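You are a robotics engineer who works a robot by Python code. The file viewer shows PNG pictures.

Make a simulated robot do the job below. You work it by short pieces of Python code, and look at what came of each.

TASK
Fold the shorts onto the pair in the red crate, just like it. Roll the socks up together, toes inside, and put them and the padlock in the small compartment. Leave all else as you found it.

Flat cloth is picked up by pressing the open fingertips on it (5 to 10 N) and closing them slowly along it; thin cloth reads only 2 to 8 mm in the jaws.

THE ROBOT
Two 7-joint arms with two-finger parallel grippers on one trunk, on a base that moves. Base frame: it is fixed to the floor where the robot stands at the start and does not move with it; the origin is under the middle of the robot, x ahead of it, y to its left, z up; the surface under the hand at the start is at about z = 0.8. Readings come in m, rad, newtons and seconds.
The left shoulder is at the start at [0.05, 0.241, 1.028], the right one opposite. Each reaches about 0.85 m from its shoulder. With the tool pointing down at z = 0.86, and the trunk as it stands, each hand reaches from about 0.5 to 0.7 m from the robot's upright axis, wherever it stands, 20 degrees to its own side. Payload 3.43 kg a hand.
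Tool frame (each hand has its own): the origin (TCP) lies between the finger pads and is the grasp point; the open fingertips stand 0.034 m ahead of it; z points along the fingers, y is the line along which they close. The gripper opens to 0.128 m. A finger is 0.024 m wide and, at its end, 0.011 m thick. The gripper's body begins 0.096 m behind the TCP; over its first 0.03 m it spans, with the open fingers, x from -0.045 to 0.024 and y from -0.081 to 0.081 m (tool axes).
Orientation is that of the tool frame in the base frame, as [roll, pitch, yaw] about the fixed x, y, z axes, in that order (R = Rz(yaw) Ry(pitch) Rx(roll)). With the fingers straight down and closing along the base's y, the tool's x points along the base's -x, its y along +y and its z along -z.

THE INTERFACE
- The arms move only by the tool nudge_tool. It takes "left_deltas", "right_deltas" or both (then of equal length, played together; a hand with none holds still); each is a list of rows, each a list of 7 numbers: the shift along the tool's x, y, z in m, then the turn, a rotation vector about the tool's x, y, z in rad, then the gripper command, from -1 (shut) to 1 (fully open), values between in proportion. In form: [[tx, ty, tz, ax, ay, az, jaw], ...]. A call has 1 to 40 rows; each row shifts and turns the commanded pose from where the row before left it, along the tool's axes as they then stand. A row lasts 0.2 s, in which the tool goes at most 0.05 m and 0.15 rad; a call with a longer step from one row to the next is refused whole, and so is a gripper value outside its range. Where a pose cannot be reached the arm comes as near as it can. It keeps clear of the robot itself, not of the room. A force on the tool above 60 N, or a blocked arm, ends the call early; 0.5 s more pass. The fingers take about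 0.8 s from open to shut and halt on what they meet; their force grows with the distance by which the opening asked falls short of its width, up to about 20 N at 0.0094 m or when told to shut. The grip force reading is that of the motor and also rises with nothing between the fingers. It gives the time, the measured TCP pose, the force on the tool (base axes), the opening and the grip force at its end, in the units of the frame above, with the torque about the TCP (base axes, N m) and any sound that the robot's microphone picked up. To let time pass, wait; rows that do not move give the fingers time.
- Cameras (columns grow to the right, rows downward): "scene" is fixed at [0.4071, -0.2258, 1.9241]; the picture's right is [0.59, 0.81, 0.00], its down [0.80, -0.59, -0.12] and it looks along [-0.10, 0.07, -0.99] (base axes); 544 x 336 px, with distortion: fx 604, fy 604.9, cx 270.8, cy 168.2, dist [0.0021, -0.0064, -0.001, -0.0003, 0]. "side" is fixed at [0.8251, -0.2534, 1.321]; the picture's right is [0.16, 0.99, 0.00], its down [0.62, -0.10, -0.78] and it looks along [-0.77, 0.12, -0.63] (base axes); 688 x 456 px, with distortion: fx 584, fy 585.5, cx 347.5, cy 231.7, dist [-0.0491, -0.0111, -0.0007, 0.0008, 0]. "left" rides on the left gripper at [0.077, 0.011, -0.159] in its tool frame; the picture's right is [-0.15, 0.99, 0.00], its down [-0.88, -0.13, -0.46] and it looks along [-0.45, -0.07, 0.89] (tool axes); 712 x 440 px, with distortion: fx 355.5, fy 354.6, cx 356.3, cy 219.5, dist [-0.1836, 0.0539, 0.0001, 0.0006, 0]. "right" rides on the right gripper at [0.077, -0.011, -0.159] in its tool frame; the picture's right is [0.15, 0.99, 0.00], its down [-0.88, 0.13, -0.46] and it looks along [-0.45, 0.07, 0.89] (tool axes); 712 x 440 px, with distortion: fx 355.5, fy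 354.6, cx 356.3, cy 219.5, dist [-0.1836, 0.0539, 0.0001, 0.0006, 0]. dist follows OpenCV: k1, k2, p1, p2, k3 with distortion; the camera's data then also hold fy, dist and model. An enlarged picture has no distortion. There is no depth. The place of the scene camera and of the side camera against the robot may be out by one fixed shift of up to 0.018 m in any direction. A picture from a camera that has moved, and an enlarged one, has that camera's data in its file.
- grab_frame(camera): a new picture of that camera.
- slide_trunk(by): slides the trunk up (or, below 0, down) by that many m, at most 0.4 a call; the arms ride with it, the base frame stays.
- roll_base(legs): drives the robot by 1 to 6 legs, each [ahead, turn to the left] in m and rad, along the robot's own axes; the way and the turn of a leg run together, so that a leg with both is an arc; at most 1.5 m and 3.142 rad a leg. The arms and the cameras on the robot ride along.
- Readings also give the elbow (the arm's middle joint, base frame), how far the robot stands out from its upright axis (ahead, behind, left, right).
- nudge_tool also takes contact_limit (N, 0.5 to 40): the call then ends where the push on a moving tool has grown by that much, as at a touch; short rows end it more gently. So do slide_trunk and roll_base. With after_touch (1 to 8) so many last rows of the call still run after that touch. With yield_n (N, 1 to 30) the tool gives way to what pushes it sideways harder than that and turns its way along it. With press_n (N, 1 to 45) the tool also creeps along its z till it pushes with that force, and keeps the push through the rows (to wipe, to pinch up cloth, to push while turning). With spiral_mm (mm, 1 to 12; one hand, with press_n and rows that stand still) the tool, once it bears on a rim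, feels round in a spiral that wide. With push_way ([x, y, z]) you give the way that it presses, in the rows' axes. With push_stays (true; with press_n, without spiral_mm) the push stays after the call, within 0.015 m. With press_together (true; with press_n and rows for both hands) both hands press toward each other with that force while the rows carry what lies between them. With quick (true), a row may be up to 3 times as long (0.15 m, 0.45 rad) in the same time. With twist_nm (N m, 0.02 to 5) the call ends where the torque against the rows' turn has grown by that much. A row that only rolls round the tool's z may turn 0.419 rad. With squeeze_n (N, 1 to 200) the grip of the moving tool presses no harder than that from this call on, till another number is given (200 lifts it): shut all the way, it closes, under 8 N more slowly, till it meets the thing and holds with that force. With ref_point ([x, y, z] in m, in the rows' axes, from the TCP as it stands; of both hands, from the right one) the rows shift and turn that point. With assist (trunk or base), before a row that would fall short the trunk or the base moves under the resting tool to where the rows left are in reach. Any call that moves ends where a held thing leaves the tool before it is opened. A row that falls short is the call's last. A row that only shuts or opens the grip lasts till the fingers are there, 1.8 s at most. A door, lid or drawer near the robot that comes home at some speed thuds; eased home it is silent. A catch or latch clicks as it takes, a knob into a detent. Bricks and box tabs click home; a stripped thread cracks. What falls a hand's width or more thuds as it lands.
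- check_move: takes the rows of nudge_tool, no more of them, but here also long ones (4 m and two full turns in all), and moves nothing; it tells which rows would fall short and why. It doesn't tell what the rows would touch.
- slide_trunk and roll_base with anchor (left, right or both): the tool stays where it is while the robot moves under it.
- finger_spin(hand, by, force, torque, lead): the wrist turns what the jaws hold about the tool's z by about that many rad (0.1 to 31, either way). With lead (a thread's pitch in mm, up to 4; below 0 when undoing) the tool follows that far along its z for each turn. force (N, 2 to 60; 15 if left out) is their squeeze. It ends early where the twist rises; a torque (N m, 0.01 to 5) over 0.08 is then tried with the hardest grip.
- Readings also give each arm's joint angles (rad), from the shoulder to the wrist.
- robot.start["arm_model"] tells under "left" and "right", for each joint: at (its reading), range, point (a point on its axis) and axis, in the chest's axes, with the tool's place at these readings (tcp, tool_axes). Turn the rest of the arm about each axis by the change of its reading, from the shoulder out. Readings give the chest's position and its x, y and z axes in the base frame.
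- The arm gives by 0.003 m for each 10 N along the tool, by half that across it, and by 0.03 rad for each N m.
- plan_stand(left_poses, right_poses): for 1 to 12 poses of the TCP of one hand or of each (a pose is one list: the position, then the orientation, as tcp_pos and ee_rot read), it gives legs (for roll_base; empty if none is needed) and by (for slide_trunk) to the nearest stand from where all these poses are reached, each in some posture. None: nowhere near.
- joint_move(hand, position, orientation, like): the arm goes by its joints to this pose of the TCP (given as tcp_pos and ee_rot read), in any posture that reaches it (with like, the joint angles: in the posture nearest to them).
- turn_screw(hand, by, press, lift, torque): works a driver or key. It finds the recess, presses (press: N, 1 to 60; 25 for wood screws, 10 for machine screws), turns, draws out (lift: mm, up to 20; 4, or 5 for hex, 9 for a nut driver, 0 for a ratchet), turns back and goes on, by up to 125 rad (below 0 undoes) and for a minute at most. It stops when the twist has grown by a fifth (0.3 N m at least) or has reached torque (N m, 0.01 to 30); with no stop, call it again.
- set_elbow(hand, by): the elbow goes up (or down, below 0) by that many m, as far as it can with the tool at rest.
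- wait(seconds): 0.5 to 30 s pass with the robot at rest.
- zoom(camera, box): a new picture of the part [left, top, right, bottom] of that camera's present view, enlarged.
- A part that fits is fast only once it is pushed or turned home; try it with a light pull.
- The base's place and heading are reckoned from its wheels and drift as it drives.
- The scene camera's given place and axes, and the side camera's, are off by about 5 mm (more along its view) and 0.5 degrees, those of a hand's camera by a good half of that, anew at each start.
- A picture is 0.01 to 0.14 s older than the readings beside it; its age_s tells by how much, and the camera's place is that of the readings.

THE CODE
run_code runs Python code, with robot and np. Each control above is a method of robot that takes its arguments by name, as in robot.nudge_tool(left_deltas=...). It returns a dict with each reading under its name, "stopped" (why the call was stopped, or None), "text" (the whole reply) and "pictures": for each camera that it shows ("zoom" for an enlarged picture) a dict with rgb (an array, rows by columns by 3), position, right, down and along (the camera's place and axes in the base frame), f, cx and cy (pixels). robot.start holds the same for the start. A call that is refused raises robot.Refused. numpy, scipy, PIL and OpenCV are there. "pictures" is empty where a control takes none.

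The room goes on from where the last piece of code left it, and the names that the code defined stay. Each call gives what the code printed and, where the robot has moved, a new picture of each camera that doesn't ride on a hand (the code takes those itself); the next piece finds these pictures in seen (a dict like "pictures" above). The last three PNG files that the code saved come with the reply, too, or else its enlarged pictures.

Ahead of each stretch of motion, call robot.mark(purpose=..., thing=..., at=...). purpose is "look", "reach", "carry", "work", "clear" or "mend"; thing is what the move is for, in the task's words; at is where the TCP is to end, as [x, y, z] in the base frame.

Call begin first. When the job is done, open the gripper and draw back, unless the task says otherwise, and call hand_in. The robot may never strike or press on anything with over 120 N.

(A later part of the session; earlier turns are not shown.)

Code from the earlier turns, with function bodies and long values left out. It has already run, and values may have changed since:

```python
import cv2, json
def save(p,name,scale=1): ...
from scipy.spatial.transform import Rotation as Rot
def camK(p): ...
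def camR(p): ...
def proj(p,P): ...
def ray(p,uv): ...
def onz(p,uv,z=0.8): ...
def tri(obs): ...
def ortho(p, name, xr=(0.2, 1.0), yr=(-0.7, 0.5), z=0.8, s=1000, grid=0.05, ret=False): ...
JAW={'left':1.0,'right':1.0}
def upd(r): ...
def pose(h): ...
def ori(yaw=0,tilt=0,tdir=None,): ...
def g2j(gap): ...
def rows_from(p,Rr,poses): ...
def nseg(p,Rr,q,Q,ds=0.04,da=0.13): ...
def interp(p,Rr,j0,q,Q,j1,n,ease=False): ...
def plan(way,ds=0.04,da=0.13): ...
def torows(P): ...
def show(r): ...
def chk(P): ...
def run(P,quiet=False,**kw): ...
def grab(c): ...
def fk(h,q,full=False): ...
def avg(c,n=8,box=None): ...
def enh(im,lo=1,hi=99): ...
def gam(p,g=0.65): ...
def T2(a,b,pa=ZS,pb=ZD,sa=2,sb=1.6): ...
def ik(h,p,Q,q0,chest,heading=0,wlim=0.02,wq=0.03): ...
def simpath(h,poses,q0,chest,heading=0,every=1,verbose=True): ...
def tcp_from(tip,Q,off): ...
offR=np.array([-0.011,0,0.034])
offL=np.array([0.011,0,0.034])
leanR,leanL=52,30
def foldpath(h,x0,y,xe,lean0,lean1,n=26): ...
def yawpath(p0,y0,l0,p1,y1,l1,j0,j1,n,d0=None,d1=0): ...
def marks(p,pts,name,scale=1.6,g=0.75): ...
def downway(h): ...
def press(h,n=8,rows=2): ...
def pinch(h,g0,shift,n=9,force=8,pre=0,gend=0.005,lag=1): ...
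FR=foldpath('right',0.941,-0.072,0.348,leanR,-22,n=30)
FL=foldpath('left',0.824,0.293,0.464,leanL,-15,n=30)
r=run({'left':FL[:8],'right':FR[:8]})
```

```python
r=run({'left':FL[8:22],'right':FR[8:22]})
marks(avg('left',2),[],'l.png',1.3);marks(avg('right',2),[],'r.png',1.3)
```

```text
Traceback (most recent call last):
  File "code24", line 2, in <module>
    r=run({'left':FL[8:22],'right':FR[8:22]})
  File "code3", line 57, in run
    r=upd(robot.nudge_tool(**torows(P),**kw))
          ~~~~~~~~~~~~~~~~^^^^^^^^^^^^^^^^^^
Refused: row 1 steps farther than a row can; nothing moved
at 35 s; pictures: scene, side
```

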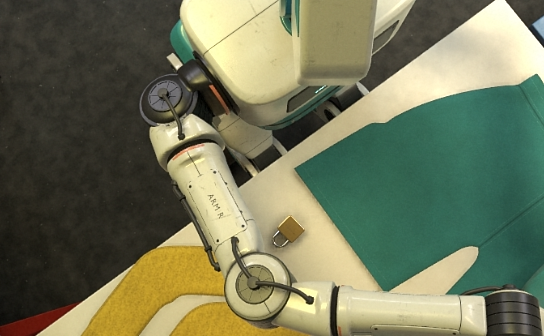

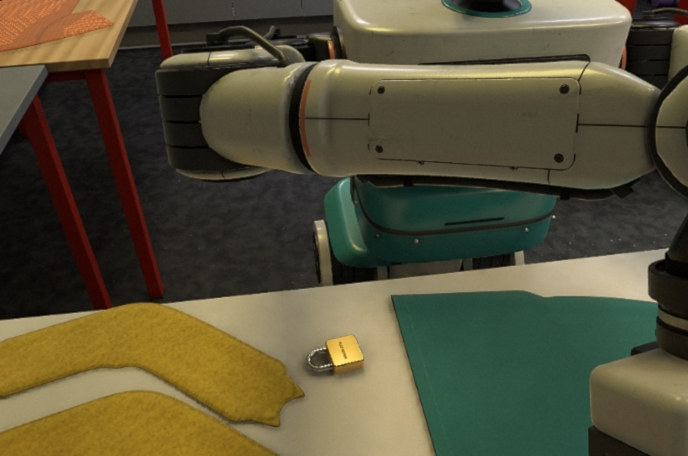

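```python
def resample(P,ds=0.04,da=0.135):
    hs=list(P); full={h:[(*pose(h),JAW[h])]+list(P[h]) for h in hs}; n=len(full[hs[0]])
    c=[0]
    for i in range(1,n):
        c.append(c[-1]+max(1e-4,max(max(np.linalg.norm(np.array(full[h][i][0])-full[h][i-1][0])/ds,(full[h][i-1][1].inv()*full[h][i][1]).magnitude()/da) for h in hs)))
    m=int(np.ceil(c[-1])); out={h:[] for h in hs}
    for u in np.linspace(0,c[-1],m+1)[1:]:
        i=min(max(np.searchsorted(c,u-1e-9),1),n-1); s=(u-c[i-1])/(c[i]-c[i-1])
        for h in hs:
            a,b=full[h][i-1],full[h][i]
            out[h].append((np.array(a[0])+(np.array(b[0])-a[0])*s,a[1]*Rot.from_rotvec((a[1].inv()*b[1]).as_rotvec()*s),a[2]+(b[2]-a[2])*s))
    return out
P=resample({'left':FL[8:22],'right':FR[8:22]},ds=0.03); print(len(P['left']))
r=run(P)
marks(avg('left',2),[],'l.png',1.3);marks(avg('right',2),[],'r.png',1.3)
```

```text
21
t=39.6 stop=None
 left p=[0.5524, 0.2872, 0.9596] rpy=[-179.1    6.    14.3] F=[0.3, -9.0, 1.5] gap=0.0052 g=20.3 q=[1.997, 0.897, -1.632, 1.616, 1.936, -1.897, -2.124] el=[0.352, 0.471, 1.113]
 right p=[0.5002, -0.0661, 1.0213] rpy=[-179.4   -7.6  165.6] F=[0.7, 10.4, -3.6] gap=0.0045 g=5.0 q=[2.128, 0.386, -1.576, 1.546, -0.92, 1.801, -1.646] el=[0.413, -0.339, 1.184]
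 base [0.1142, -0.0024, 0.004] chest [0.1124, -0.0003, 1.028] 
  left joints allow a turn about the tool's z of: [0.873, -5.411] | right joints allow a turn about the tool's z of: [5.236, -1.396]
at 40 s; pictures: scene, side, l.png, r.png
```

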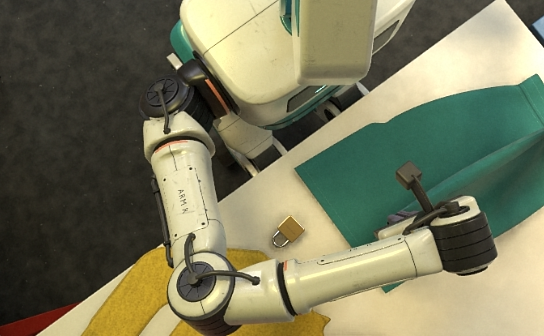

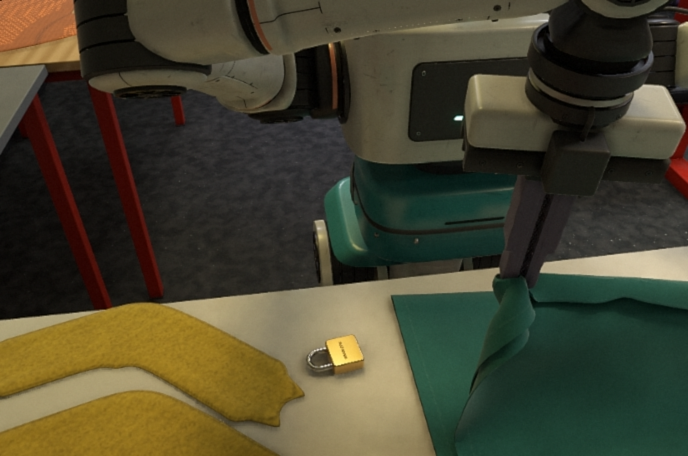

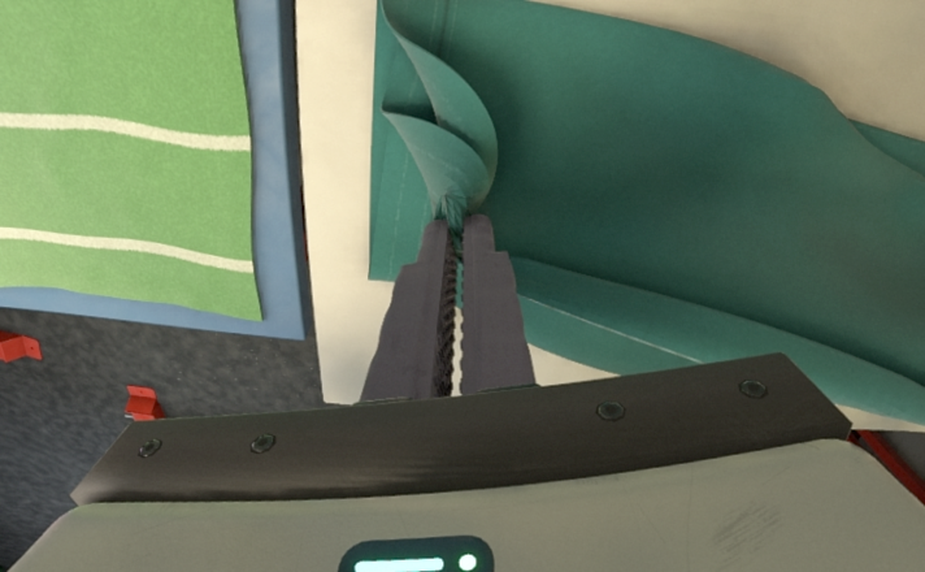

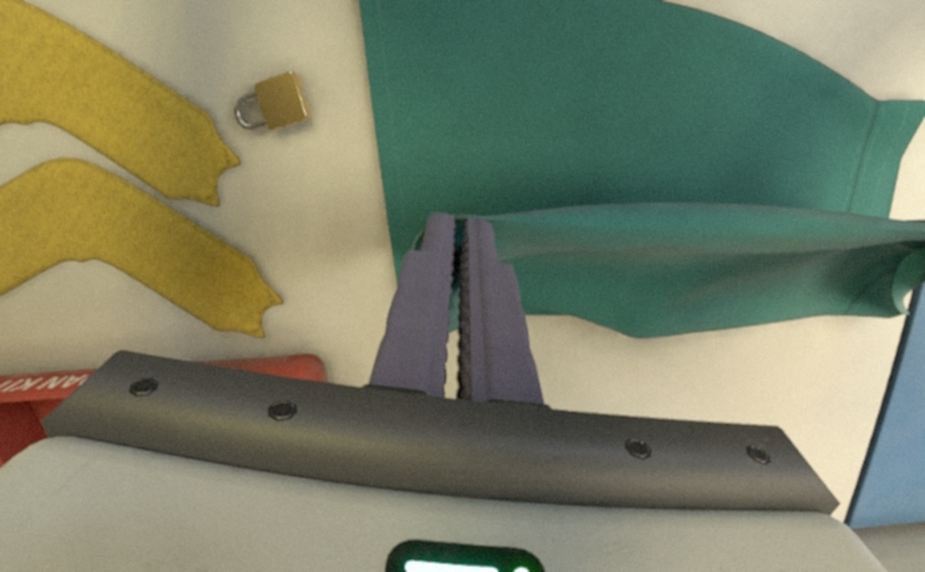

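```python
save(gam(avg('side',3,[400,230,688,456])),'a.png',1.7)
save(gam(avg('left',3,[230,0,712,330])),'b.png',1.7)
save(gam(avg('scene',3,[290,60,544,320])),'c.png',2.2)
```

```text
at 40 s; pictures: a.png, b.png, c.png
```

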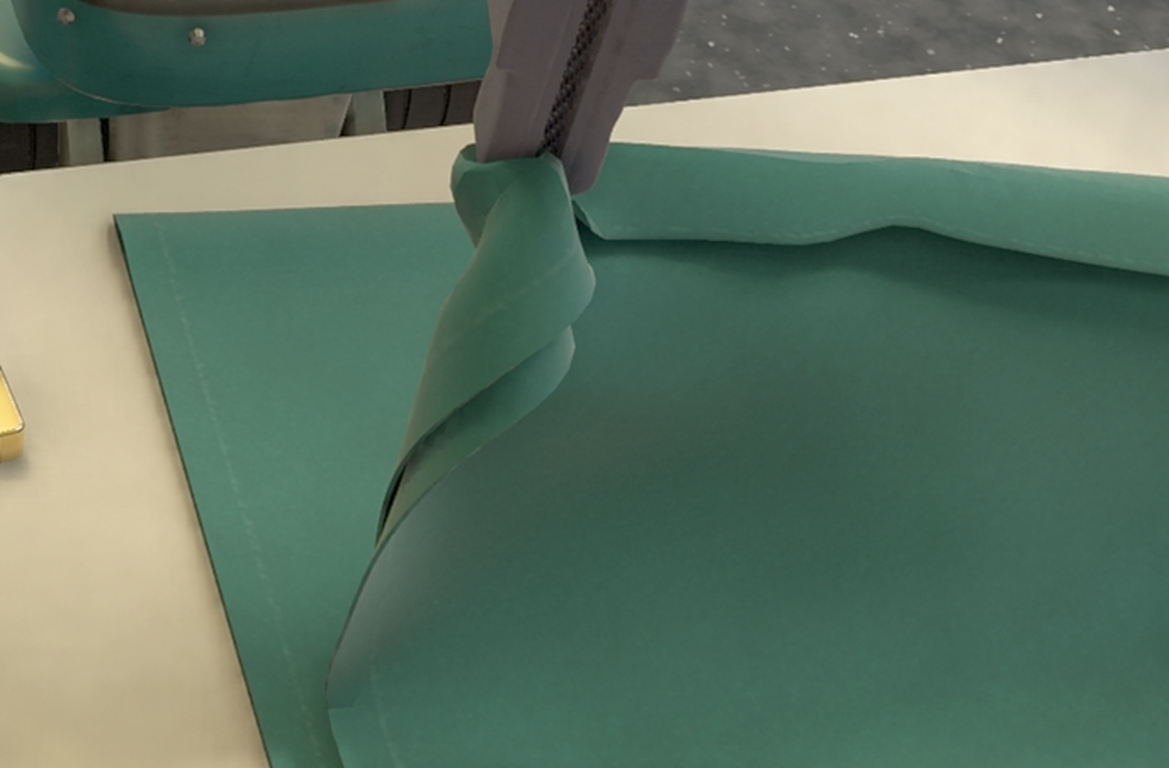

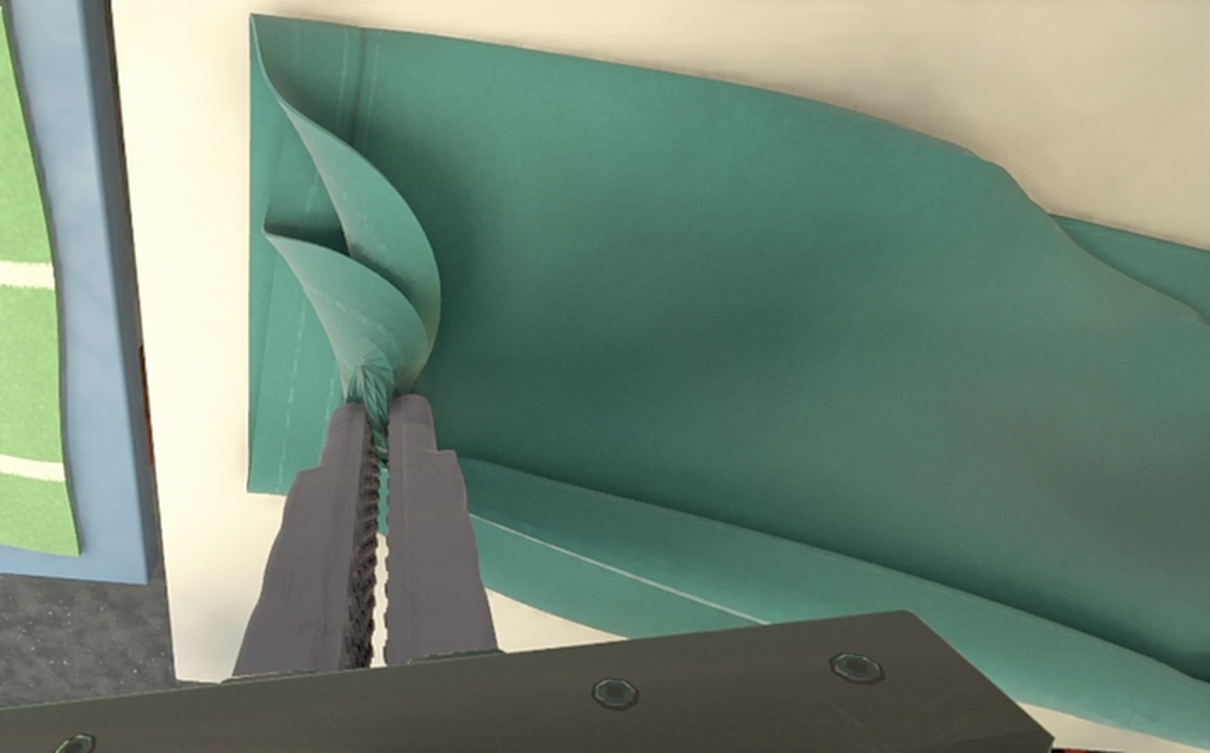

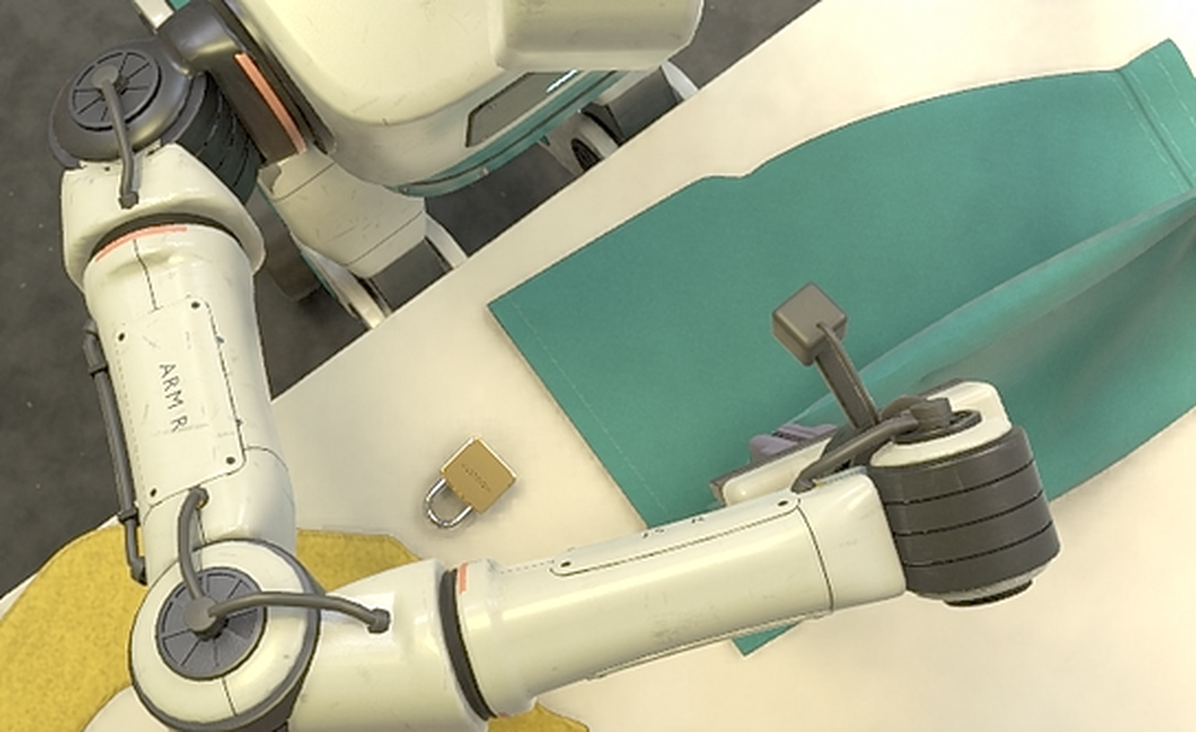

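```python
Lc=avg('left',2);Rc=avg('right',2)
print('near waist corner',onz(Lc,[(369/1.3,279/1.3)],0.805),onz(Rc,[(878/1.3,100/1.3),(361/1.3,2/1.3),(235/1.3,160/1.3)],0.803))
def tipof(h,off): p,Q=pose(h); return p+Q.apply(off)
print(tipof('right',offR),tipof('left',offL))
QRe=ori(0,-20,0); QLe=ori(-180,-8,0)
def lay(h,off,tipend,Qe,dy,n=9,bulge=0.012):
    t0=tipof(h,off);Q0=pose(h)[1];rv=(Q0.inv()*Qe).as_rotvec();out=[]
    for i in range(1,n+1):
        s=i/n; t=t0+(np.array(tipend)-t0)*s; t[1]=t0[1]+(tipend[1]-t0[1])*min(1,s*3); t[2]+=bulge*np.sin(np.pi*s)
        Q=Q0*Rot.from_rotvec(rv*s); out.append((tcp_from(t,Q,off),Q,JAW[h]))
    return out
P=resample({'right':lay('right',offR,(0.362,-0.060,0.835),QRe,0),'left':lay('left',offL,(0.474,0.281,0.832),QLe,0)},ds=0.025)
c=chk(P)
if 'every row' in c['text']:
    r=run(P)
    marks(avg('left',2),[],'l.png',1.3);marks(avg('right',2),[],'r.png',1.3)
    save(gam(avg('scene',3,[270,40,544,320])),'c.png',2.2)
```

```text
near waist corner [[0.4471 0.3509 0.805 ]] [[ 0.4443  0.3157  0.803 ]
 [ 0.3395 -0.1272  0.803 ]
 [ 0.4473 -0.254   0.803 ]]
[ 0.5063 -0.068   0.9861] [0.5594 0.2895 0.9246]
check: every row is in reach
t=42.1 stop=None
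 left p=[0.4676, 0.2831, 0.8666] rpy=[-180.     8.3    0.1] F=[-0.8, -8.2, 0.7] gap=0.0052 g=19.9 q=[1.878, 1.119, -1.686, 2.053, 1.883, -1.738, -2.192] el=[0.3079, 0.511, 1.072]
 right p=[0.3647, -0.0636, 0.872] rpy=[-179.6  -19.7  179.8] F=[2.9, 8.5, -1.0] gap=0.0045 g=4.8 q=[1.89, 0.464, -1.658, 2.093, -0.949, 1.48, -1.566] el=[0.435, -0.362, 1.116]
 base [0.1142, -0.0025, 0.004] chest [0.1123, -0.0004, 1.0276] 
  left joints allow a turn about the tool's z of: [0.698, -5.236] | right joints allow a turn about the tool's z of: [5.585, -1.571]
at 42 s; pictures: scene, side, l.png, r.png, c.png
```

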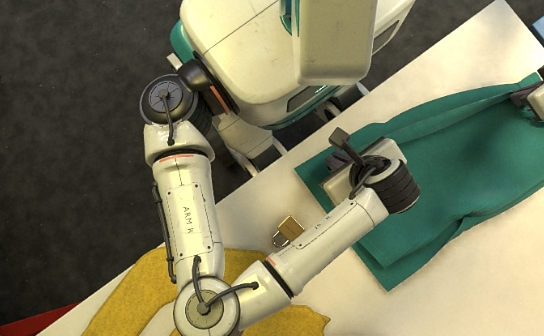

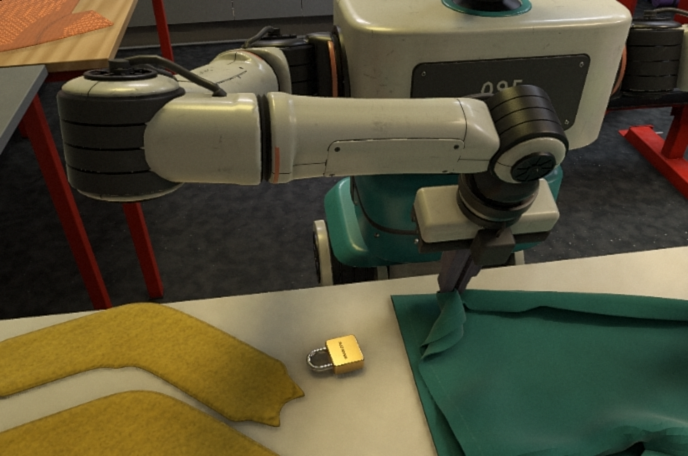

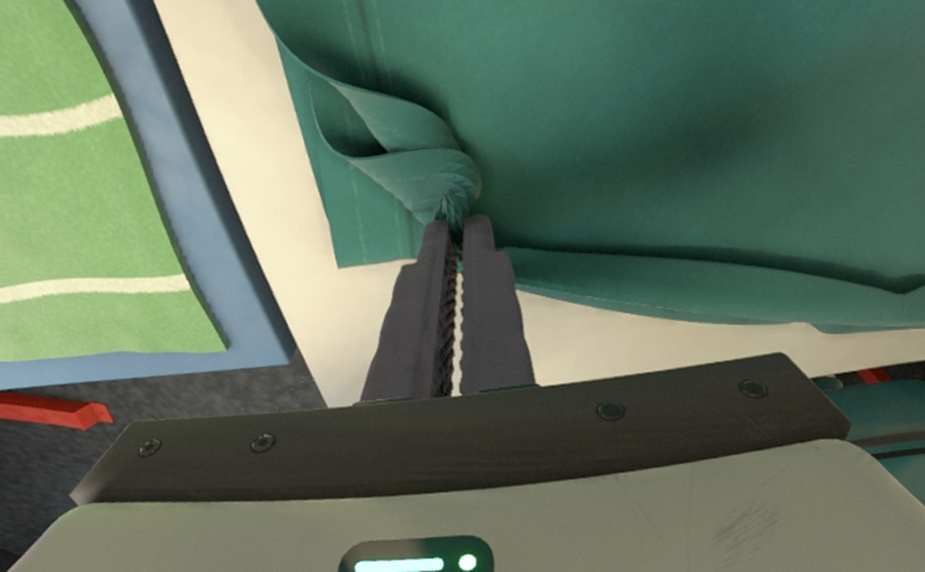

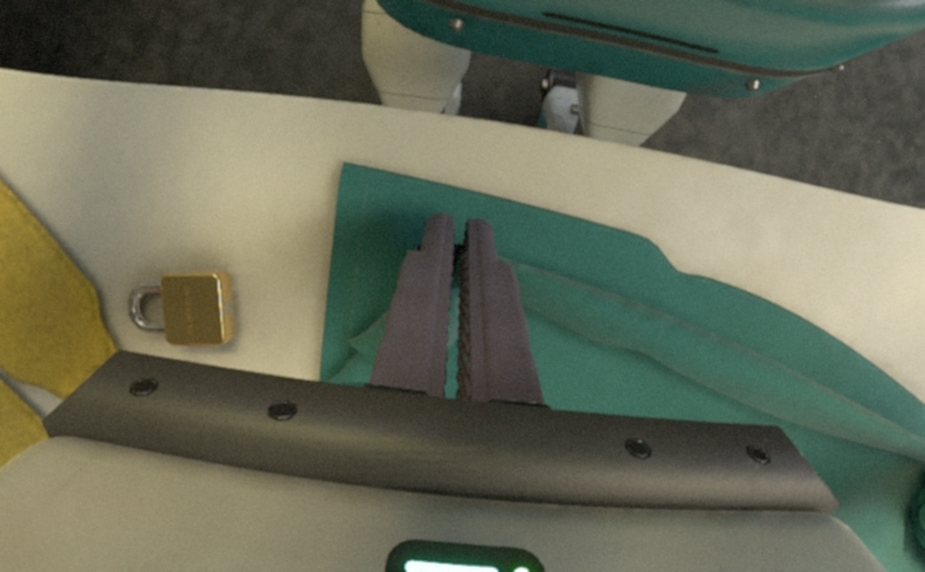

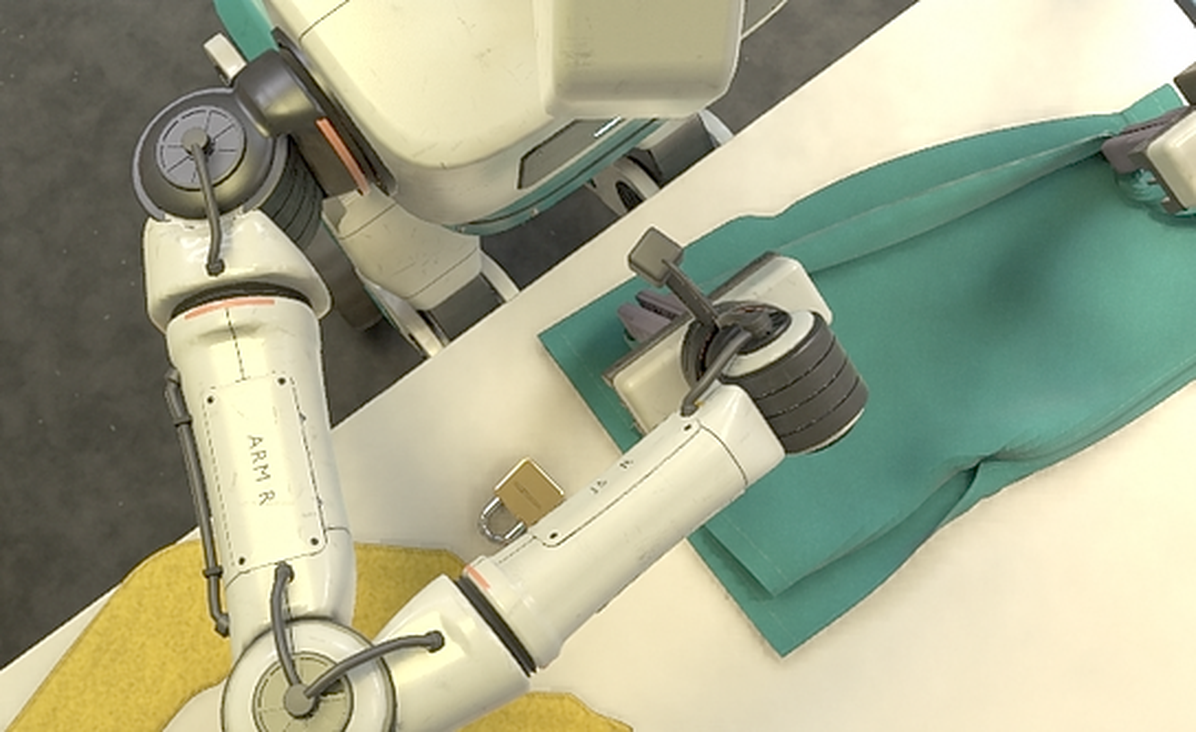

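```python
pR,QR=pose('right');pL,QL=pose('left')
robot.mark(purpose='work',thing='the shorts (set the folded leg down)',at=(pR+[0,0,-0.018]).round(3).tolist())
P={'right':interp(pR,QR,-1,pR+[0,0.002,-0.018],QR,-1,2),'left':interp(pL,QL,-1,pL+[0,-0.002,-0.016],QL,-1,2)}
r=run(P,quiet=True)
robot.mark(purpose='clear',thing='the shorts',at=(pR+[0.03,-0.03,0.10]).round(3).tolist())
pR,QR=pose('right');pL,QL=pose('left');j=g2j(0.04)
P={'right':[(pR,QR,g2j(0.016))]+interp(pR,QR,g2j(0.016),pR+[-0.006,-0.02,0.004],QR,j,3)+interp(pR+[-0.006,-0.02,0.004],QR,j,pR+[-0.01,-0.035,0.035],QR,j,3)+interp(pR+[-0.01,-0.035,0.035],QR,j,pR+[0.03,-0.035,0.12],ori(0,-10,0),j,3),
   'left':[(pL,QL,g2j(0.016))]+interp(pL,QL,g2j(0.016),pL+[-0.006,0.02,0.004],QL,j,3)+interp(pL+[-0.006,0.02,0.004],QL,j,pL+[-0.01,0.035,0.035],QL,j,3)+interp(pL+[-0.01,0.035,0.035],QL,j,pL+[0.0,0.035,0.12],QL,j,3)}
r=run(P)
La=avg('left',2);Ra=avg('right',2)
marks(La,[],'l.png',1.3);marks(Ra,[],'r.png',1.3)
save(gam(avg('scene',3,[270,40,544,320])),'c.png',2.2)
```

```text
t=51.2 stop=None
 left p=[0.4671, 0.3177, 0.9709] rpy=[-179.2    7.8    0. ] F=[0.5, -1.7, -1.4] gap=0.0401 g=0.1 q=[2.082, 1.117, -1.606, 1.899, 2.032, -1.995, -2.271] el=[0.296, 0.511, 1.103]
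 right p=[0.3933, -0.0977, 0.9729] rpy=[-179.4  -10.3  179.7] F=[-1.8, -0.1, -1.6] gap=0.0398 g=0.0 q=[2.096, 0.569, -1.515, 2.03, -0.843, 1.689, -1.616] el=[0.398, -0.391, 1.165]
 base [0.1142, -0.0025, 0.004] chest [0.1124, -0.0003, 1.0282] 
  left joints allow a turn about the tool's z of: [0.698, -5.411] | right joints allow a turn about the tool's z of: [5.411, -1.571]
at 51 s; pictures: scene, side, l.png, r.png, c.png
```

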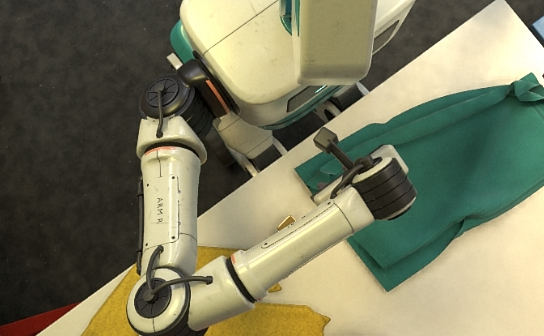

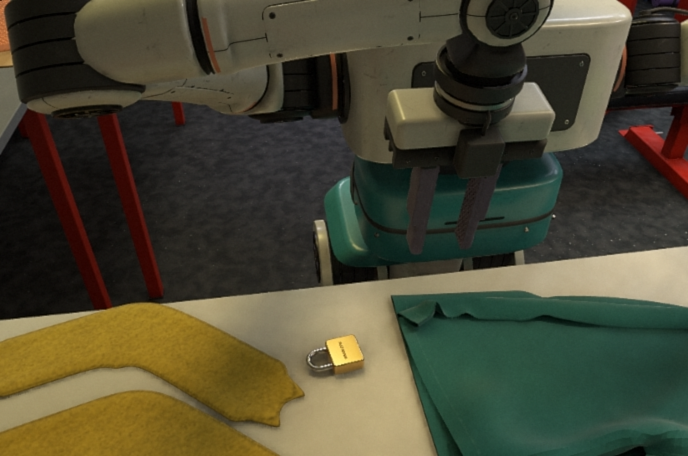

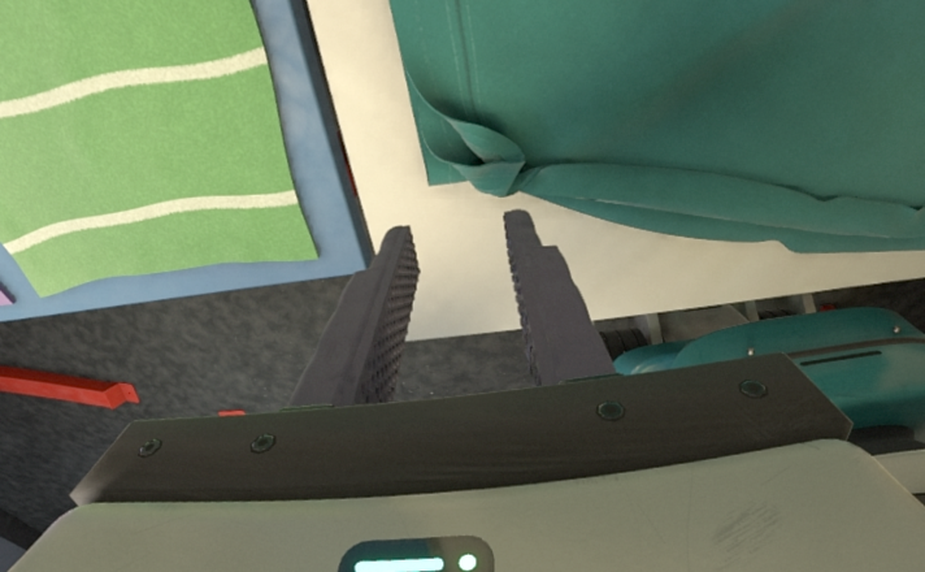

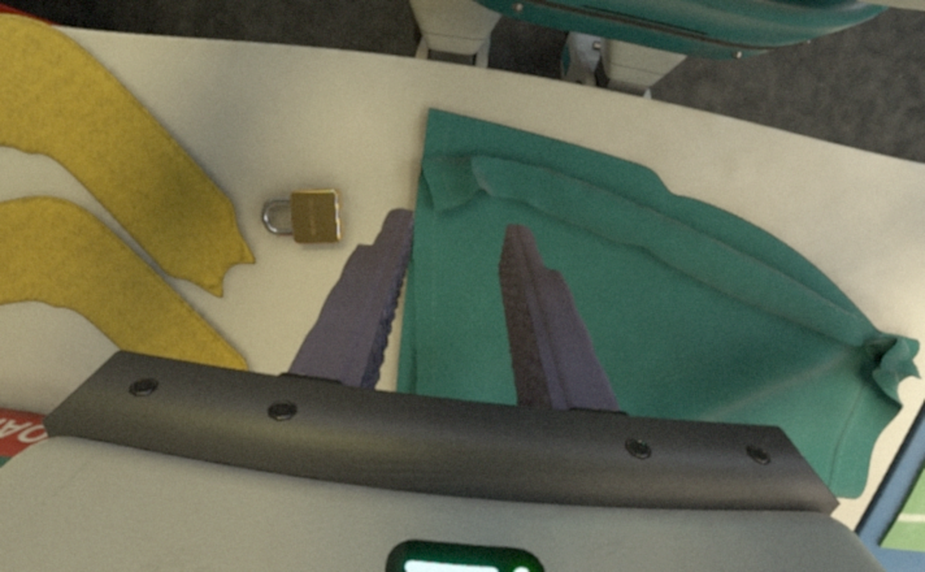

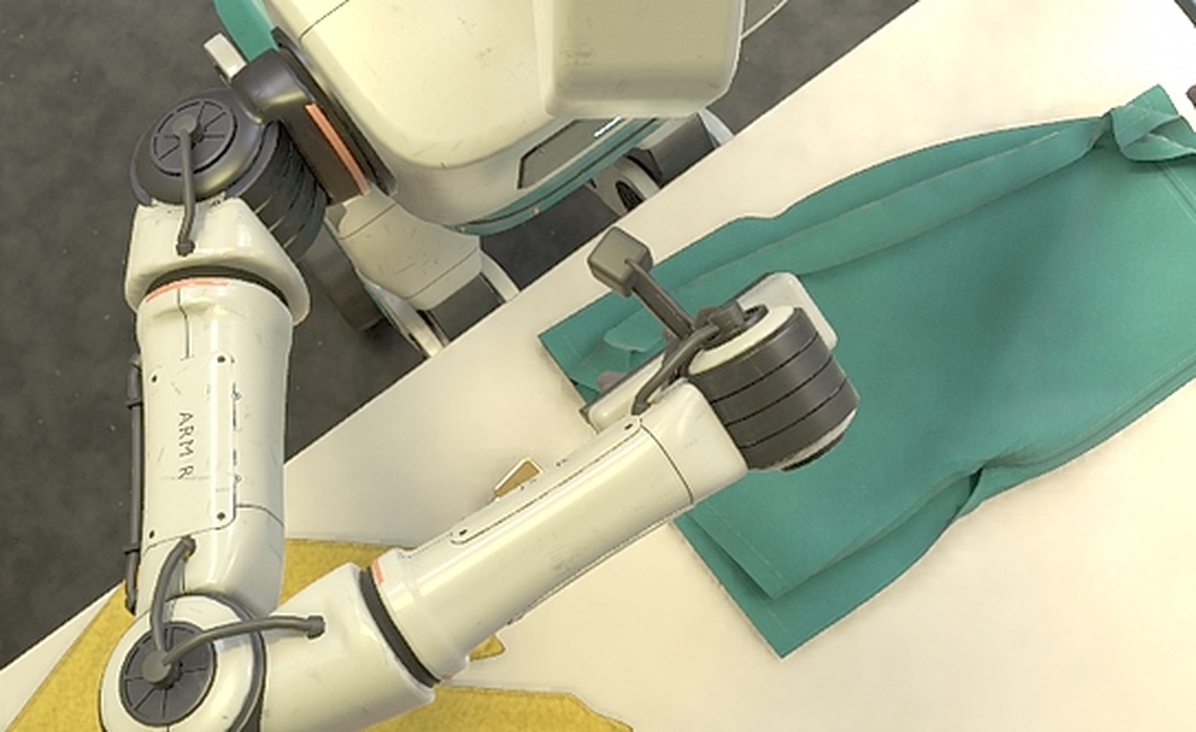

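```python
Zs=avg('side',4,[380,270,560,390]); save(gam(Zs),'a.png',1.7)
Zl=avg('left',4,[290,50,470,170]); save(gam(Zl),'b.png',1.7)
Zr=avg('right',4,[300,70,480,190]); save(gam(Zr),'c.png',1.7)
```

```text
at 51 s; pictures: a.png, b.png, c.png
```

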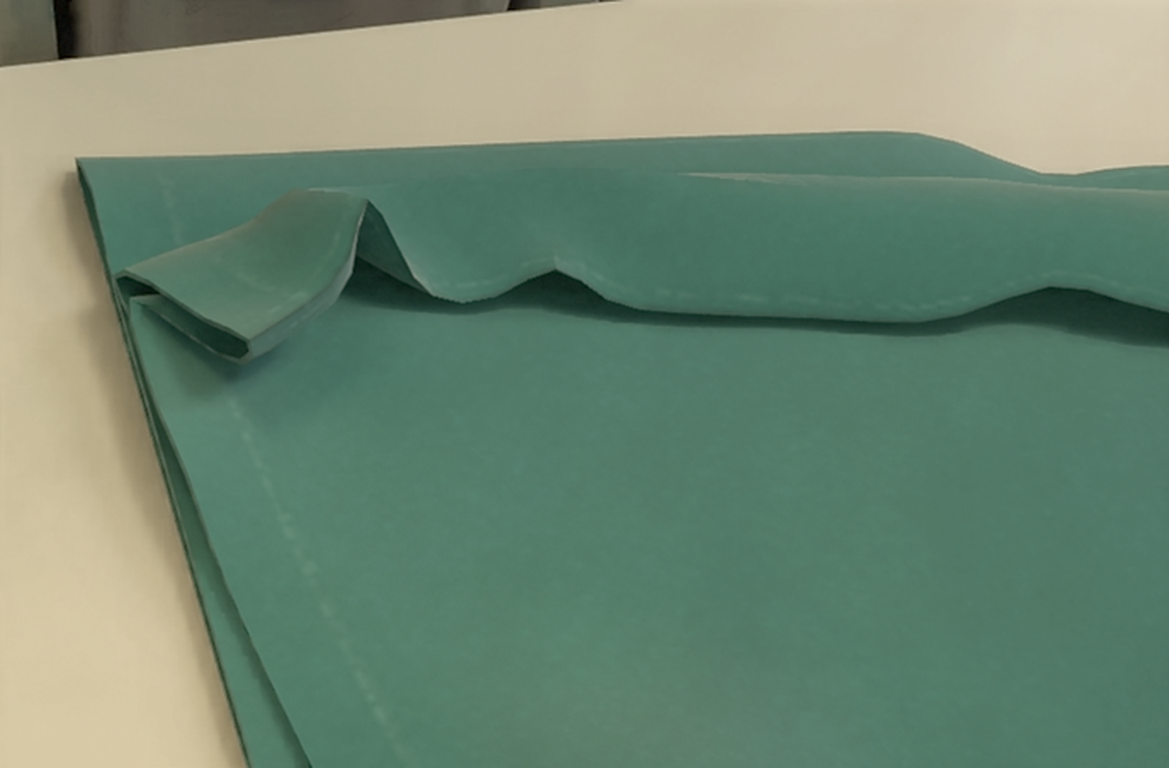

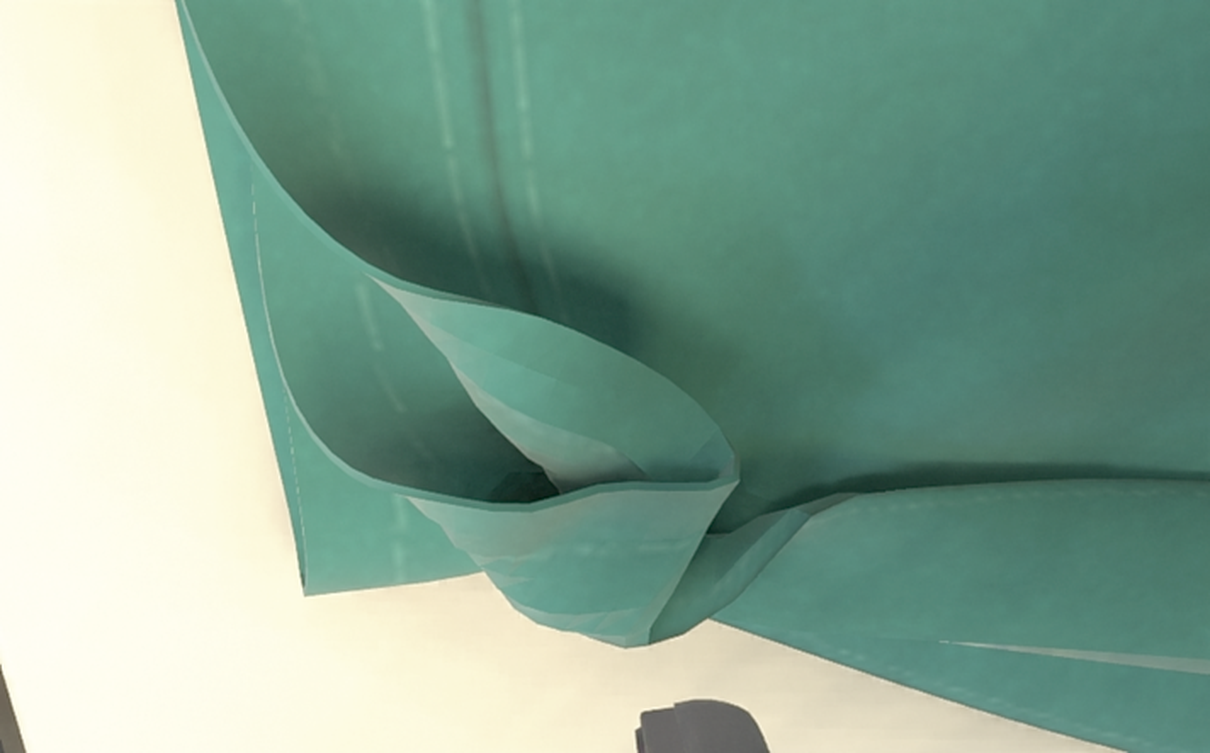

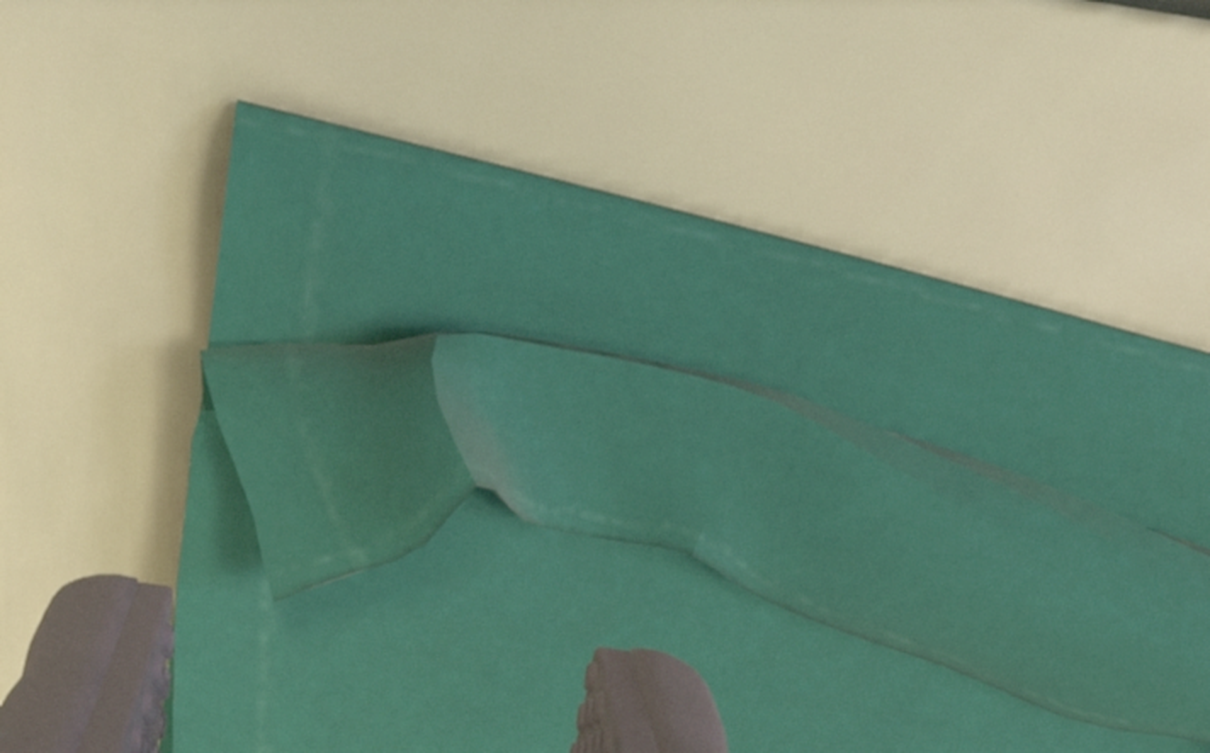

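```python
def corr(p,d):
    q=dict(p); q['position']=np.array(p['position'])+d; return q
DS=np.array([0.002,-0.0195,0])   # scene camera's fixed shift, from the hand cameras
Zsc=avg('scene',6,[280,40,544,320])
def sharp(p,k=2.0,g=0.7):
    q=dict(p); f=p['f32'] if 'f32' in p else p['rgb'].astype(np.float32)
    f=255*(f/255.)**g; b=cv2.GaussianBlur(f,(0,0),8); q['rgb']=np.clip(f+k*(f-b),0,255).astype(np.uint8); return q
ortho(sharp(corr(Zsc,DS),1.2,0.8),'a.png',xr=(0.28,0.7),yr=(-0.18,0.42),z=0.808,s=2000)
Zr2=avg('right',6,[290,50,712,400]); ortho(sharp(Zr2,1.2),'b.png',xr=(0.28,0.7),yr=(-0.18,0.42),z=0.808,s=2000)
Zl2=avg('left',6,[280,0,712,230]); ortho(sharp(Zl2,1.2),'c.png',xr=(0.28,0.7),yr=(-0.18,0.42),z=0.808,s=2000)
```

```text
at 51 s; pictures: a.png, b.png, c.png
```

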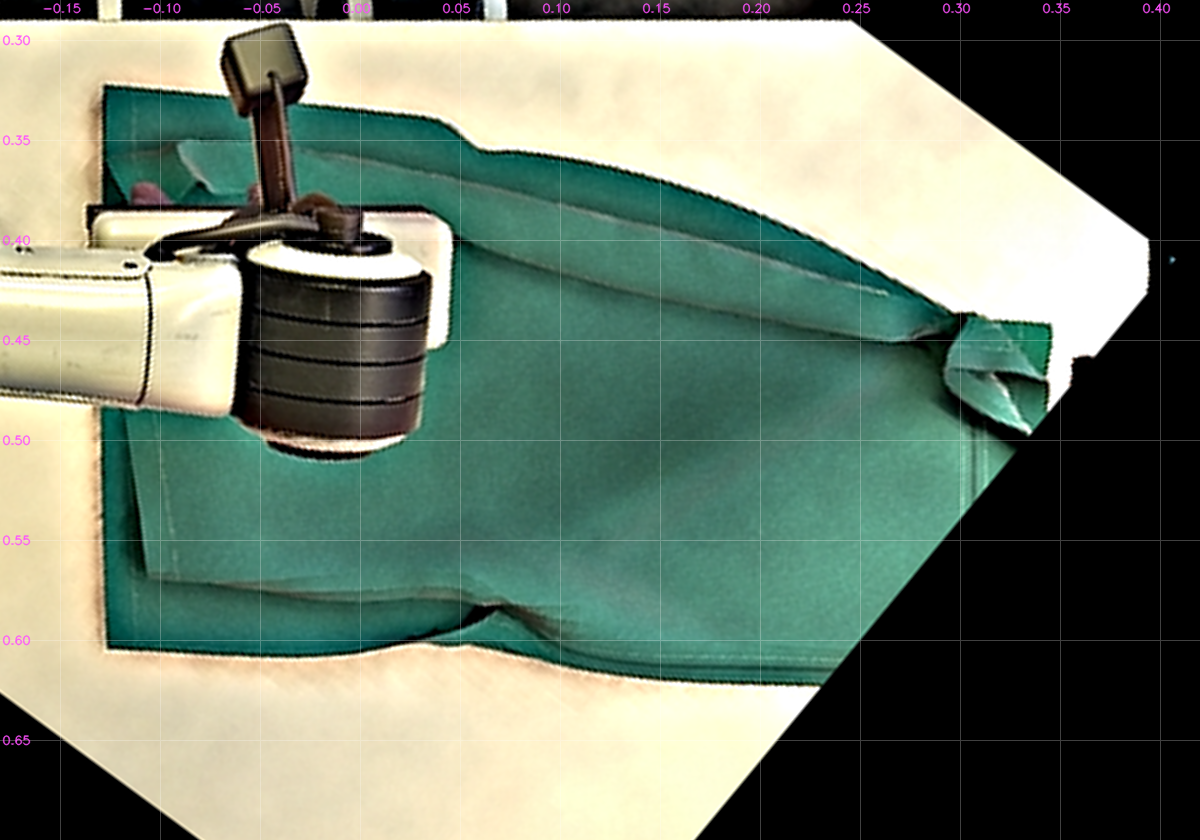

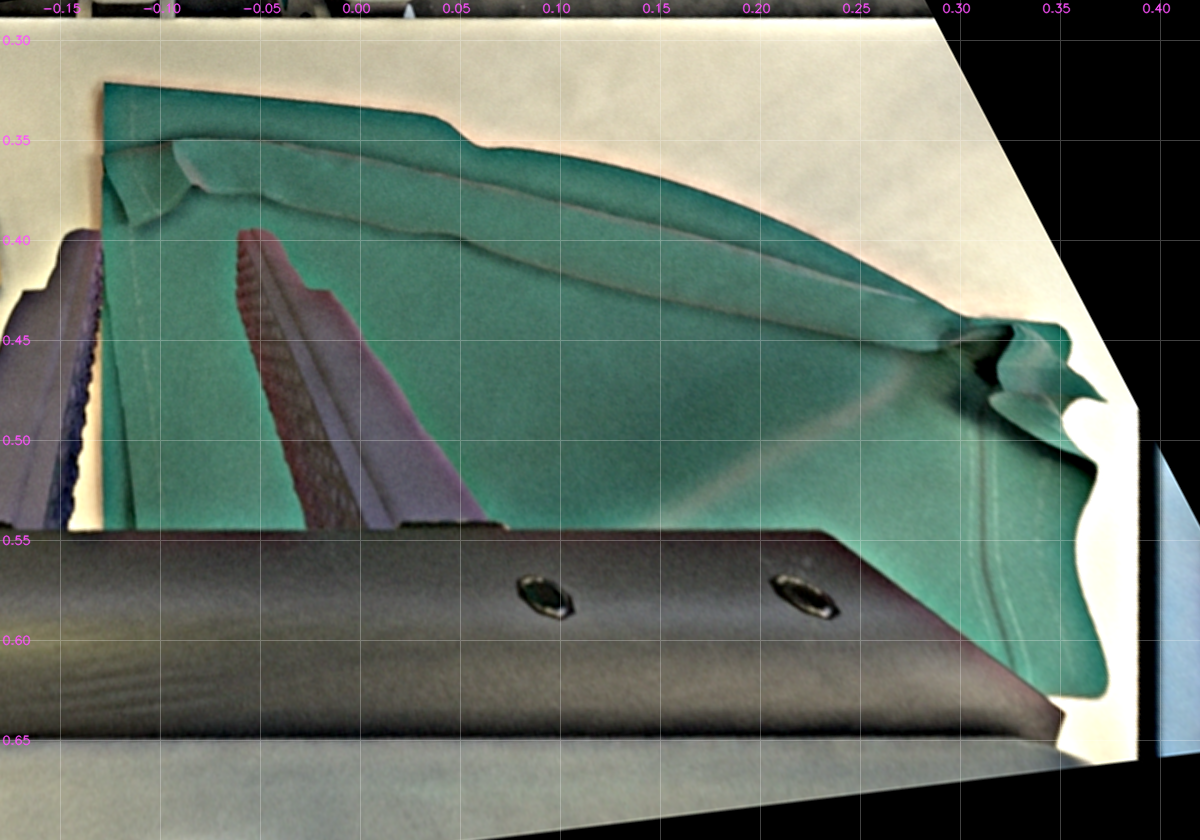

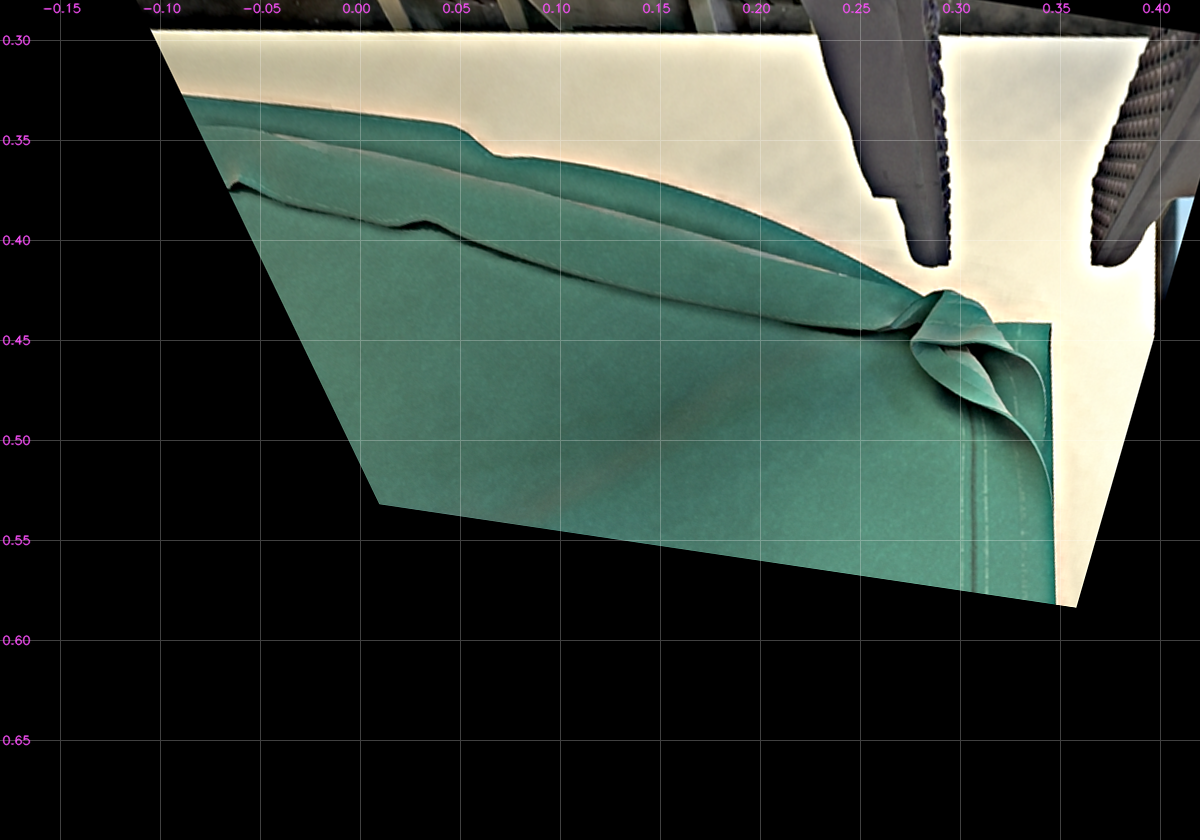

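```python
def tip_pose(tip,Q):
    """TCP pose such that the lowest edge of the fingertips' end face is at tip"""
    xz=Q.apply([1,0,0])[2]; off=np.array([-0.011*np.clip(xz/0.05,-1,1),0,0.034])
    c=np.array(tip,float)-Q.apply([0,0,0.034]); c[2]=tip[2]-Q.apply(off)[2]
    return c
ZR=0.8085
wr=[((0.420,-0.028,0.85),ori(0,-2,0)),((0.418,-0.028,ZR),ori(0,-2,0))]
wl=[((0.476,0.192,0.85),ori(-192,-2,-12)),((0.474,0.192,ZR),ori(-192,-2,-12))]
sr=[((0.385,-0.030,ZR),ori(0,-4,0)),((0.345,-0.034,ZR),ori(0,-15,0)),((0.305,-0.040,ZR),ori(0,-26,0)),((0.298,-0.042,0.83),ori(0,-28,0))]
sl=[((0.438,0.199,ZR),ori(-192,-2,-12)),((0.395,0.208,ZR),ori(-192,-6,-12)),((0.352,0.217,ZR),ori(-192,-14,-12)),((0.345,0.219,0.83),ori(-192,-16,-12))]
mk=lambda w,j:[(tip_pose(t,Q),Q,j) for t,Q in w]
P1=plan({'right':mk(wr,1),'left':mk(wl,1)},ds=0.022)
Pall=plan({'right':mk(wr+sr,1),'left':mk(wl+sl,1)},ds=0.022)
c=chk(Pall)
```

```text
check: every row is in reach
at 51 s; pictures: scene, side
```

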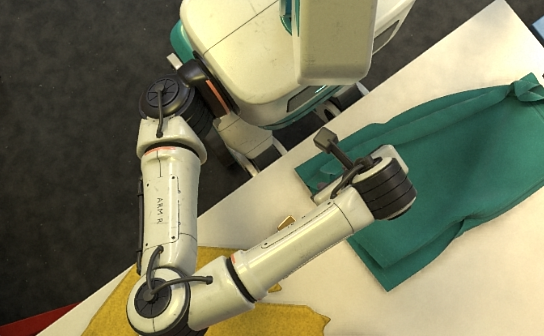

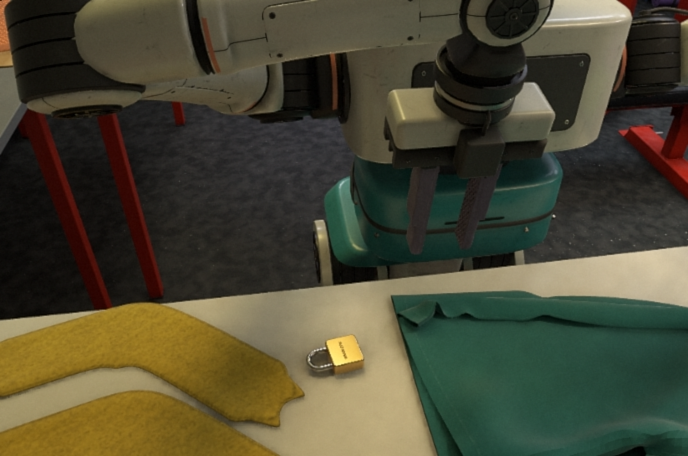

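```python
robot.mark(purpose='mend',thing='the shorts (smooth the turned-back side seam)',at=[0.32,-0.04,0.843])
r=run(P1)
save(gam(avg('side',3,[380,250,640,420])),'a.png',1.7)
P=plan({'right':mk(sr[:1],1),'left':mk(sl[:1],1)},ds=0.012)
r=run(P)
save(gam(avg('side',3,[380,250,640,420])),'b.png',1.7)
marks(avg('left',2),[],'l.png',1.5)
```

```text
t=53.5 stop=None
 left p=[0.4751, 0.1916, 0.8417] rpy=[179.8   2.2 -11.9] F=[1.4, -0.4, 0.9] gap=0.1280 g=0.0 q=[1.841, 0.88, -1.707, 2.133, 1.791, -1.56, -2.114] el=[0.367, 0.467, 1.082]
 right p=[0.4191, -0.0282, 0.8424] rpy=[-179.9   -1.9 -179.7] F=[0.6, 1.0, -1.0] gap=0.1276 g=0.0 q=[1.922, 0.333, -1.721, 2.079, -1.258, 1.384, -1.457] el=[0.445, -0.324, 1.128]
 base [0.1142, -0.0025, 0.004] chest [0.1121, -0.0004, 1.0277] 
  left joints allow a turn about the tool's z of: [0.873, -5.411] | right joints allow a turn about the tool's z of: [5.236, -1.571]
t=55.0 stop=None
 left p=[0.4397, 0.1989, 0.8432] rpy=[-179.7    1.9  -11.8] F=[3.4, -1.4, 0.6] gap=0.1280 g=0.0 q=[1.861, 0.946, -1.693, 2.272, 1.799, -1.569, -2.037] el=[0.351, 0.481, 1.081]
 right p=[0.3878, -0.0299, 0.8429] rpy=[179.9  -4.  179.8] F=[1.0, 2.5, -1.3] gap=0.1276 g=0.1 q=[1.937, 0.333, -1.71, 2.154, -1.216, 1.356, -1.384] el=[0.443, -0.324, 1.132]
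 base [0.1142, -0.0025, 0.004] chest [0.1123, -0.0003, 1.0274] 
  left joints allow a turn about the tool's z of: [0.873, -5.061] | right joints allow a turn about the tool's z of: [5.236, -1.571]
at 55 s; pictures: scene, side, a.png, b.png, l.png
```

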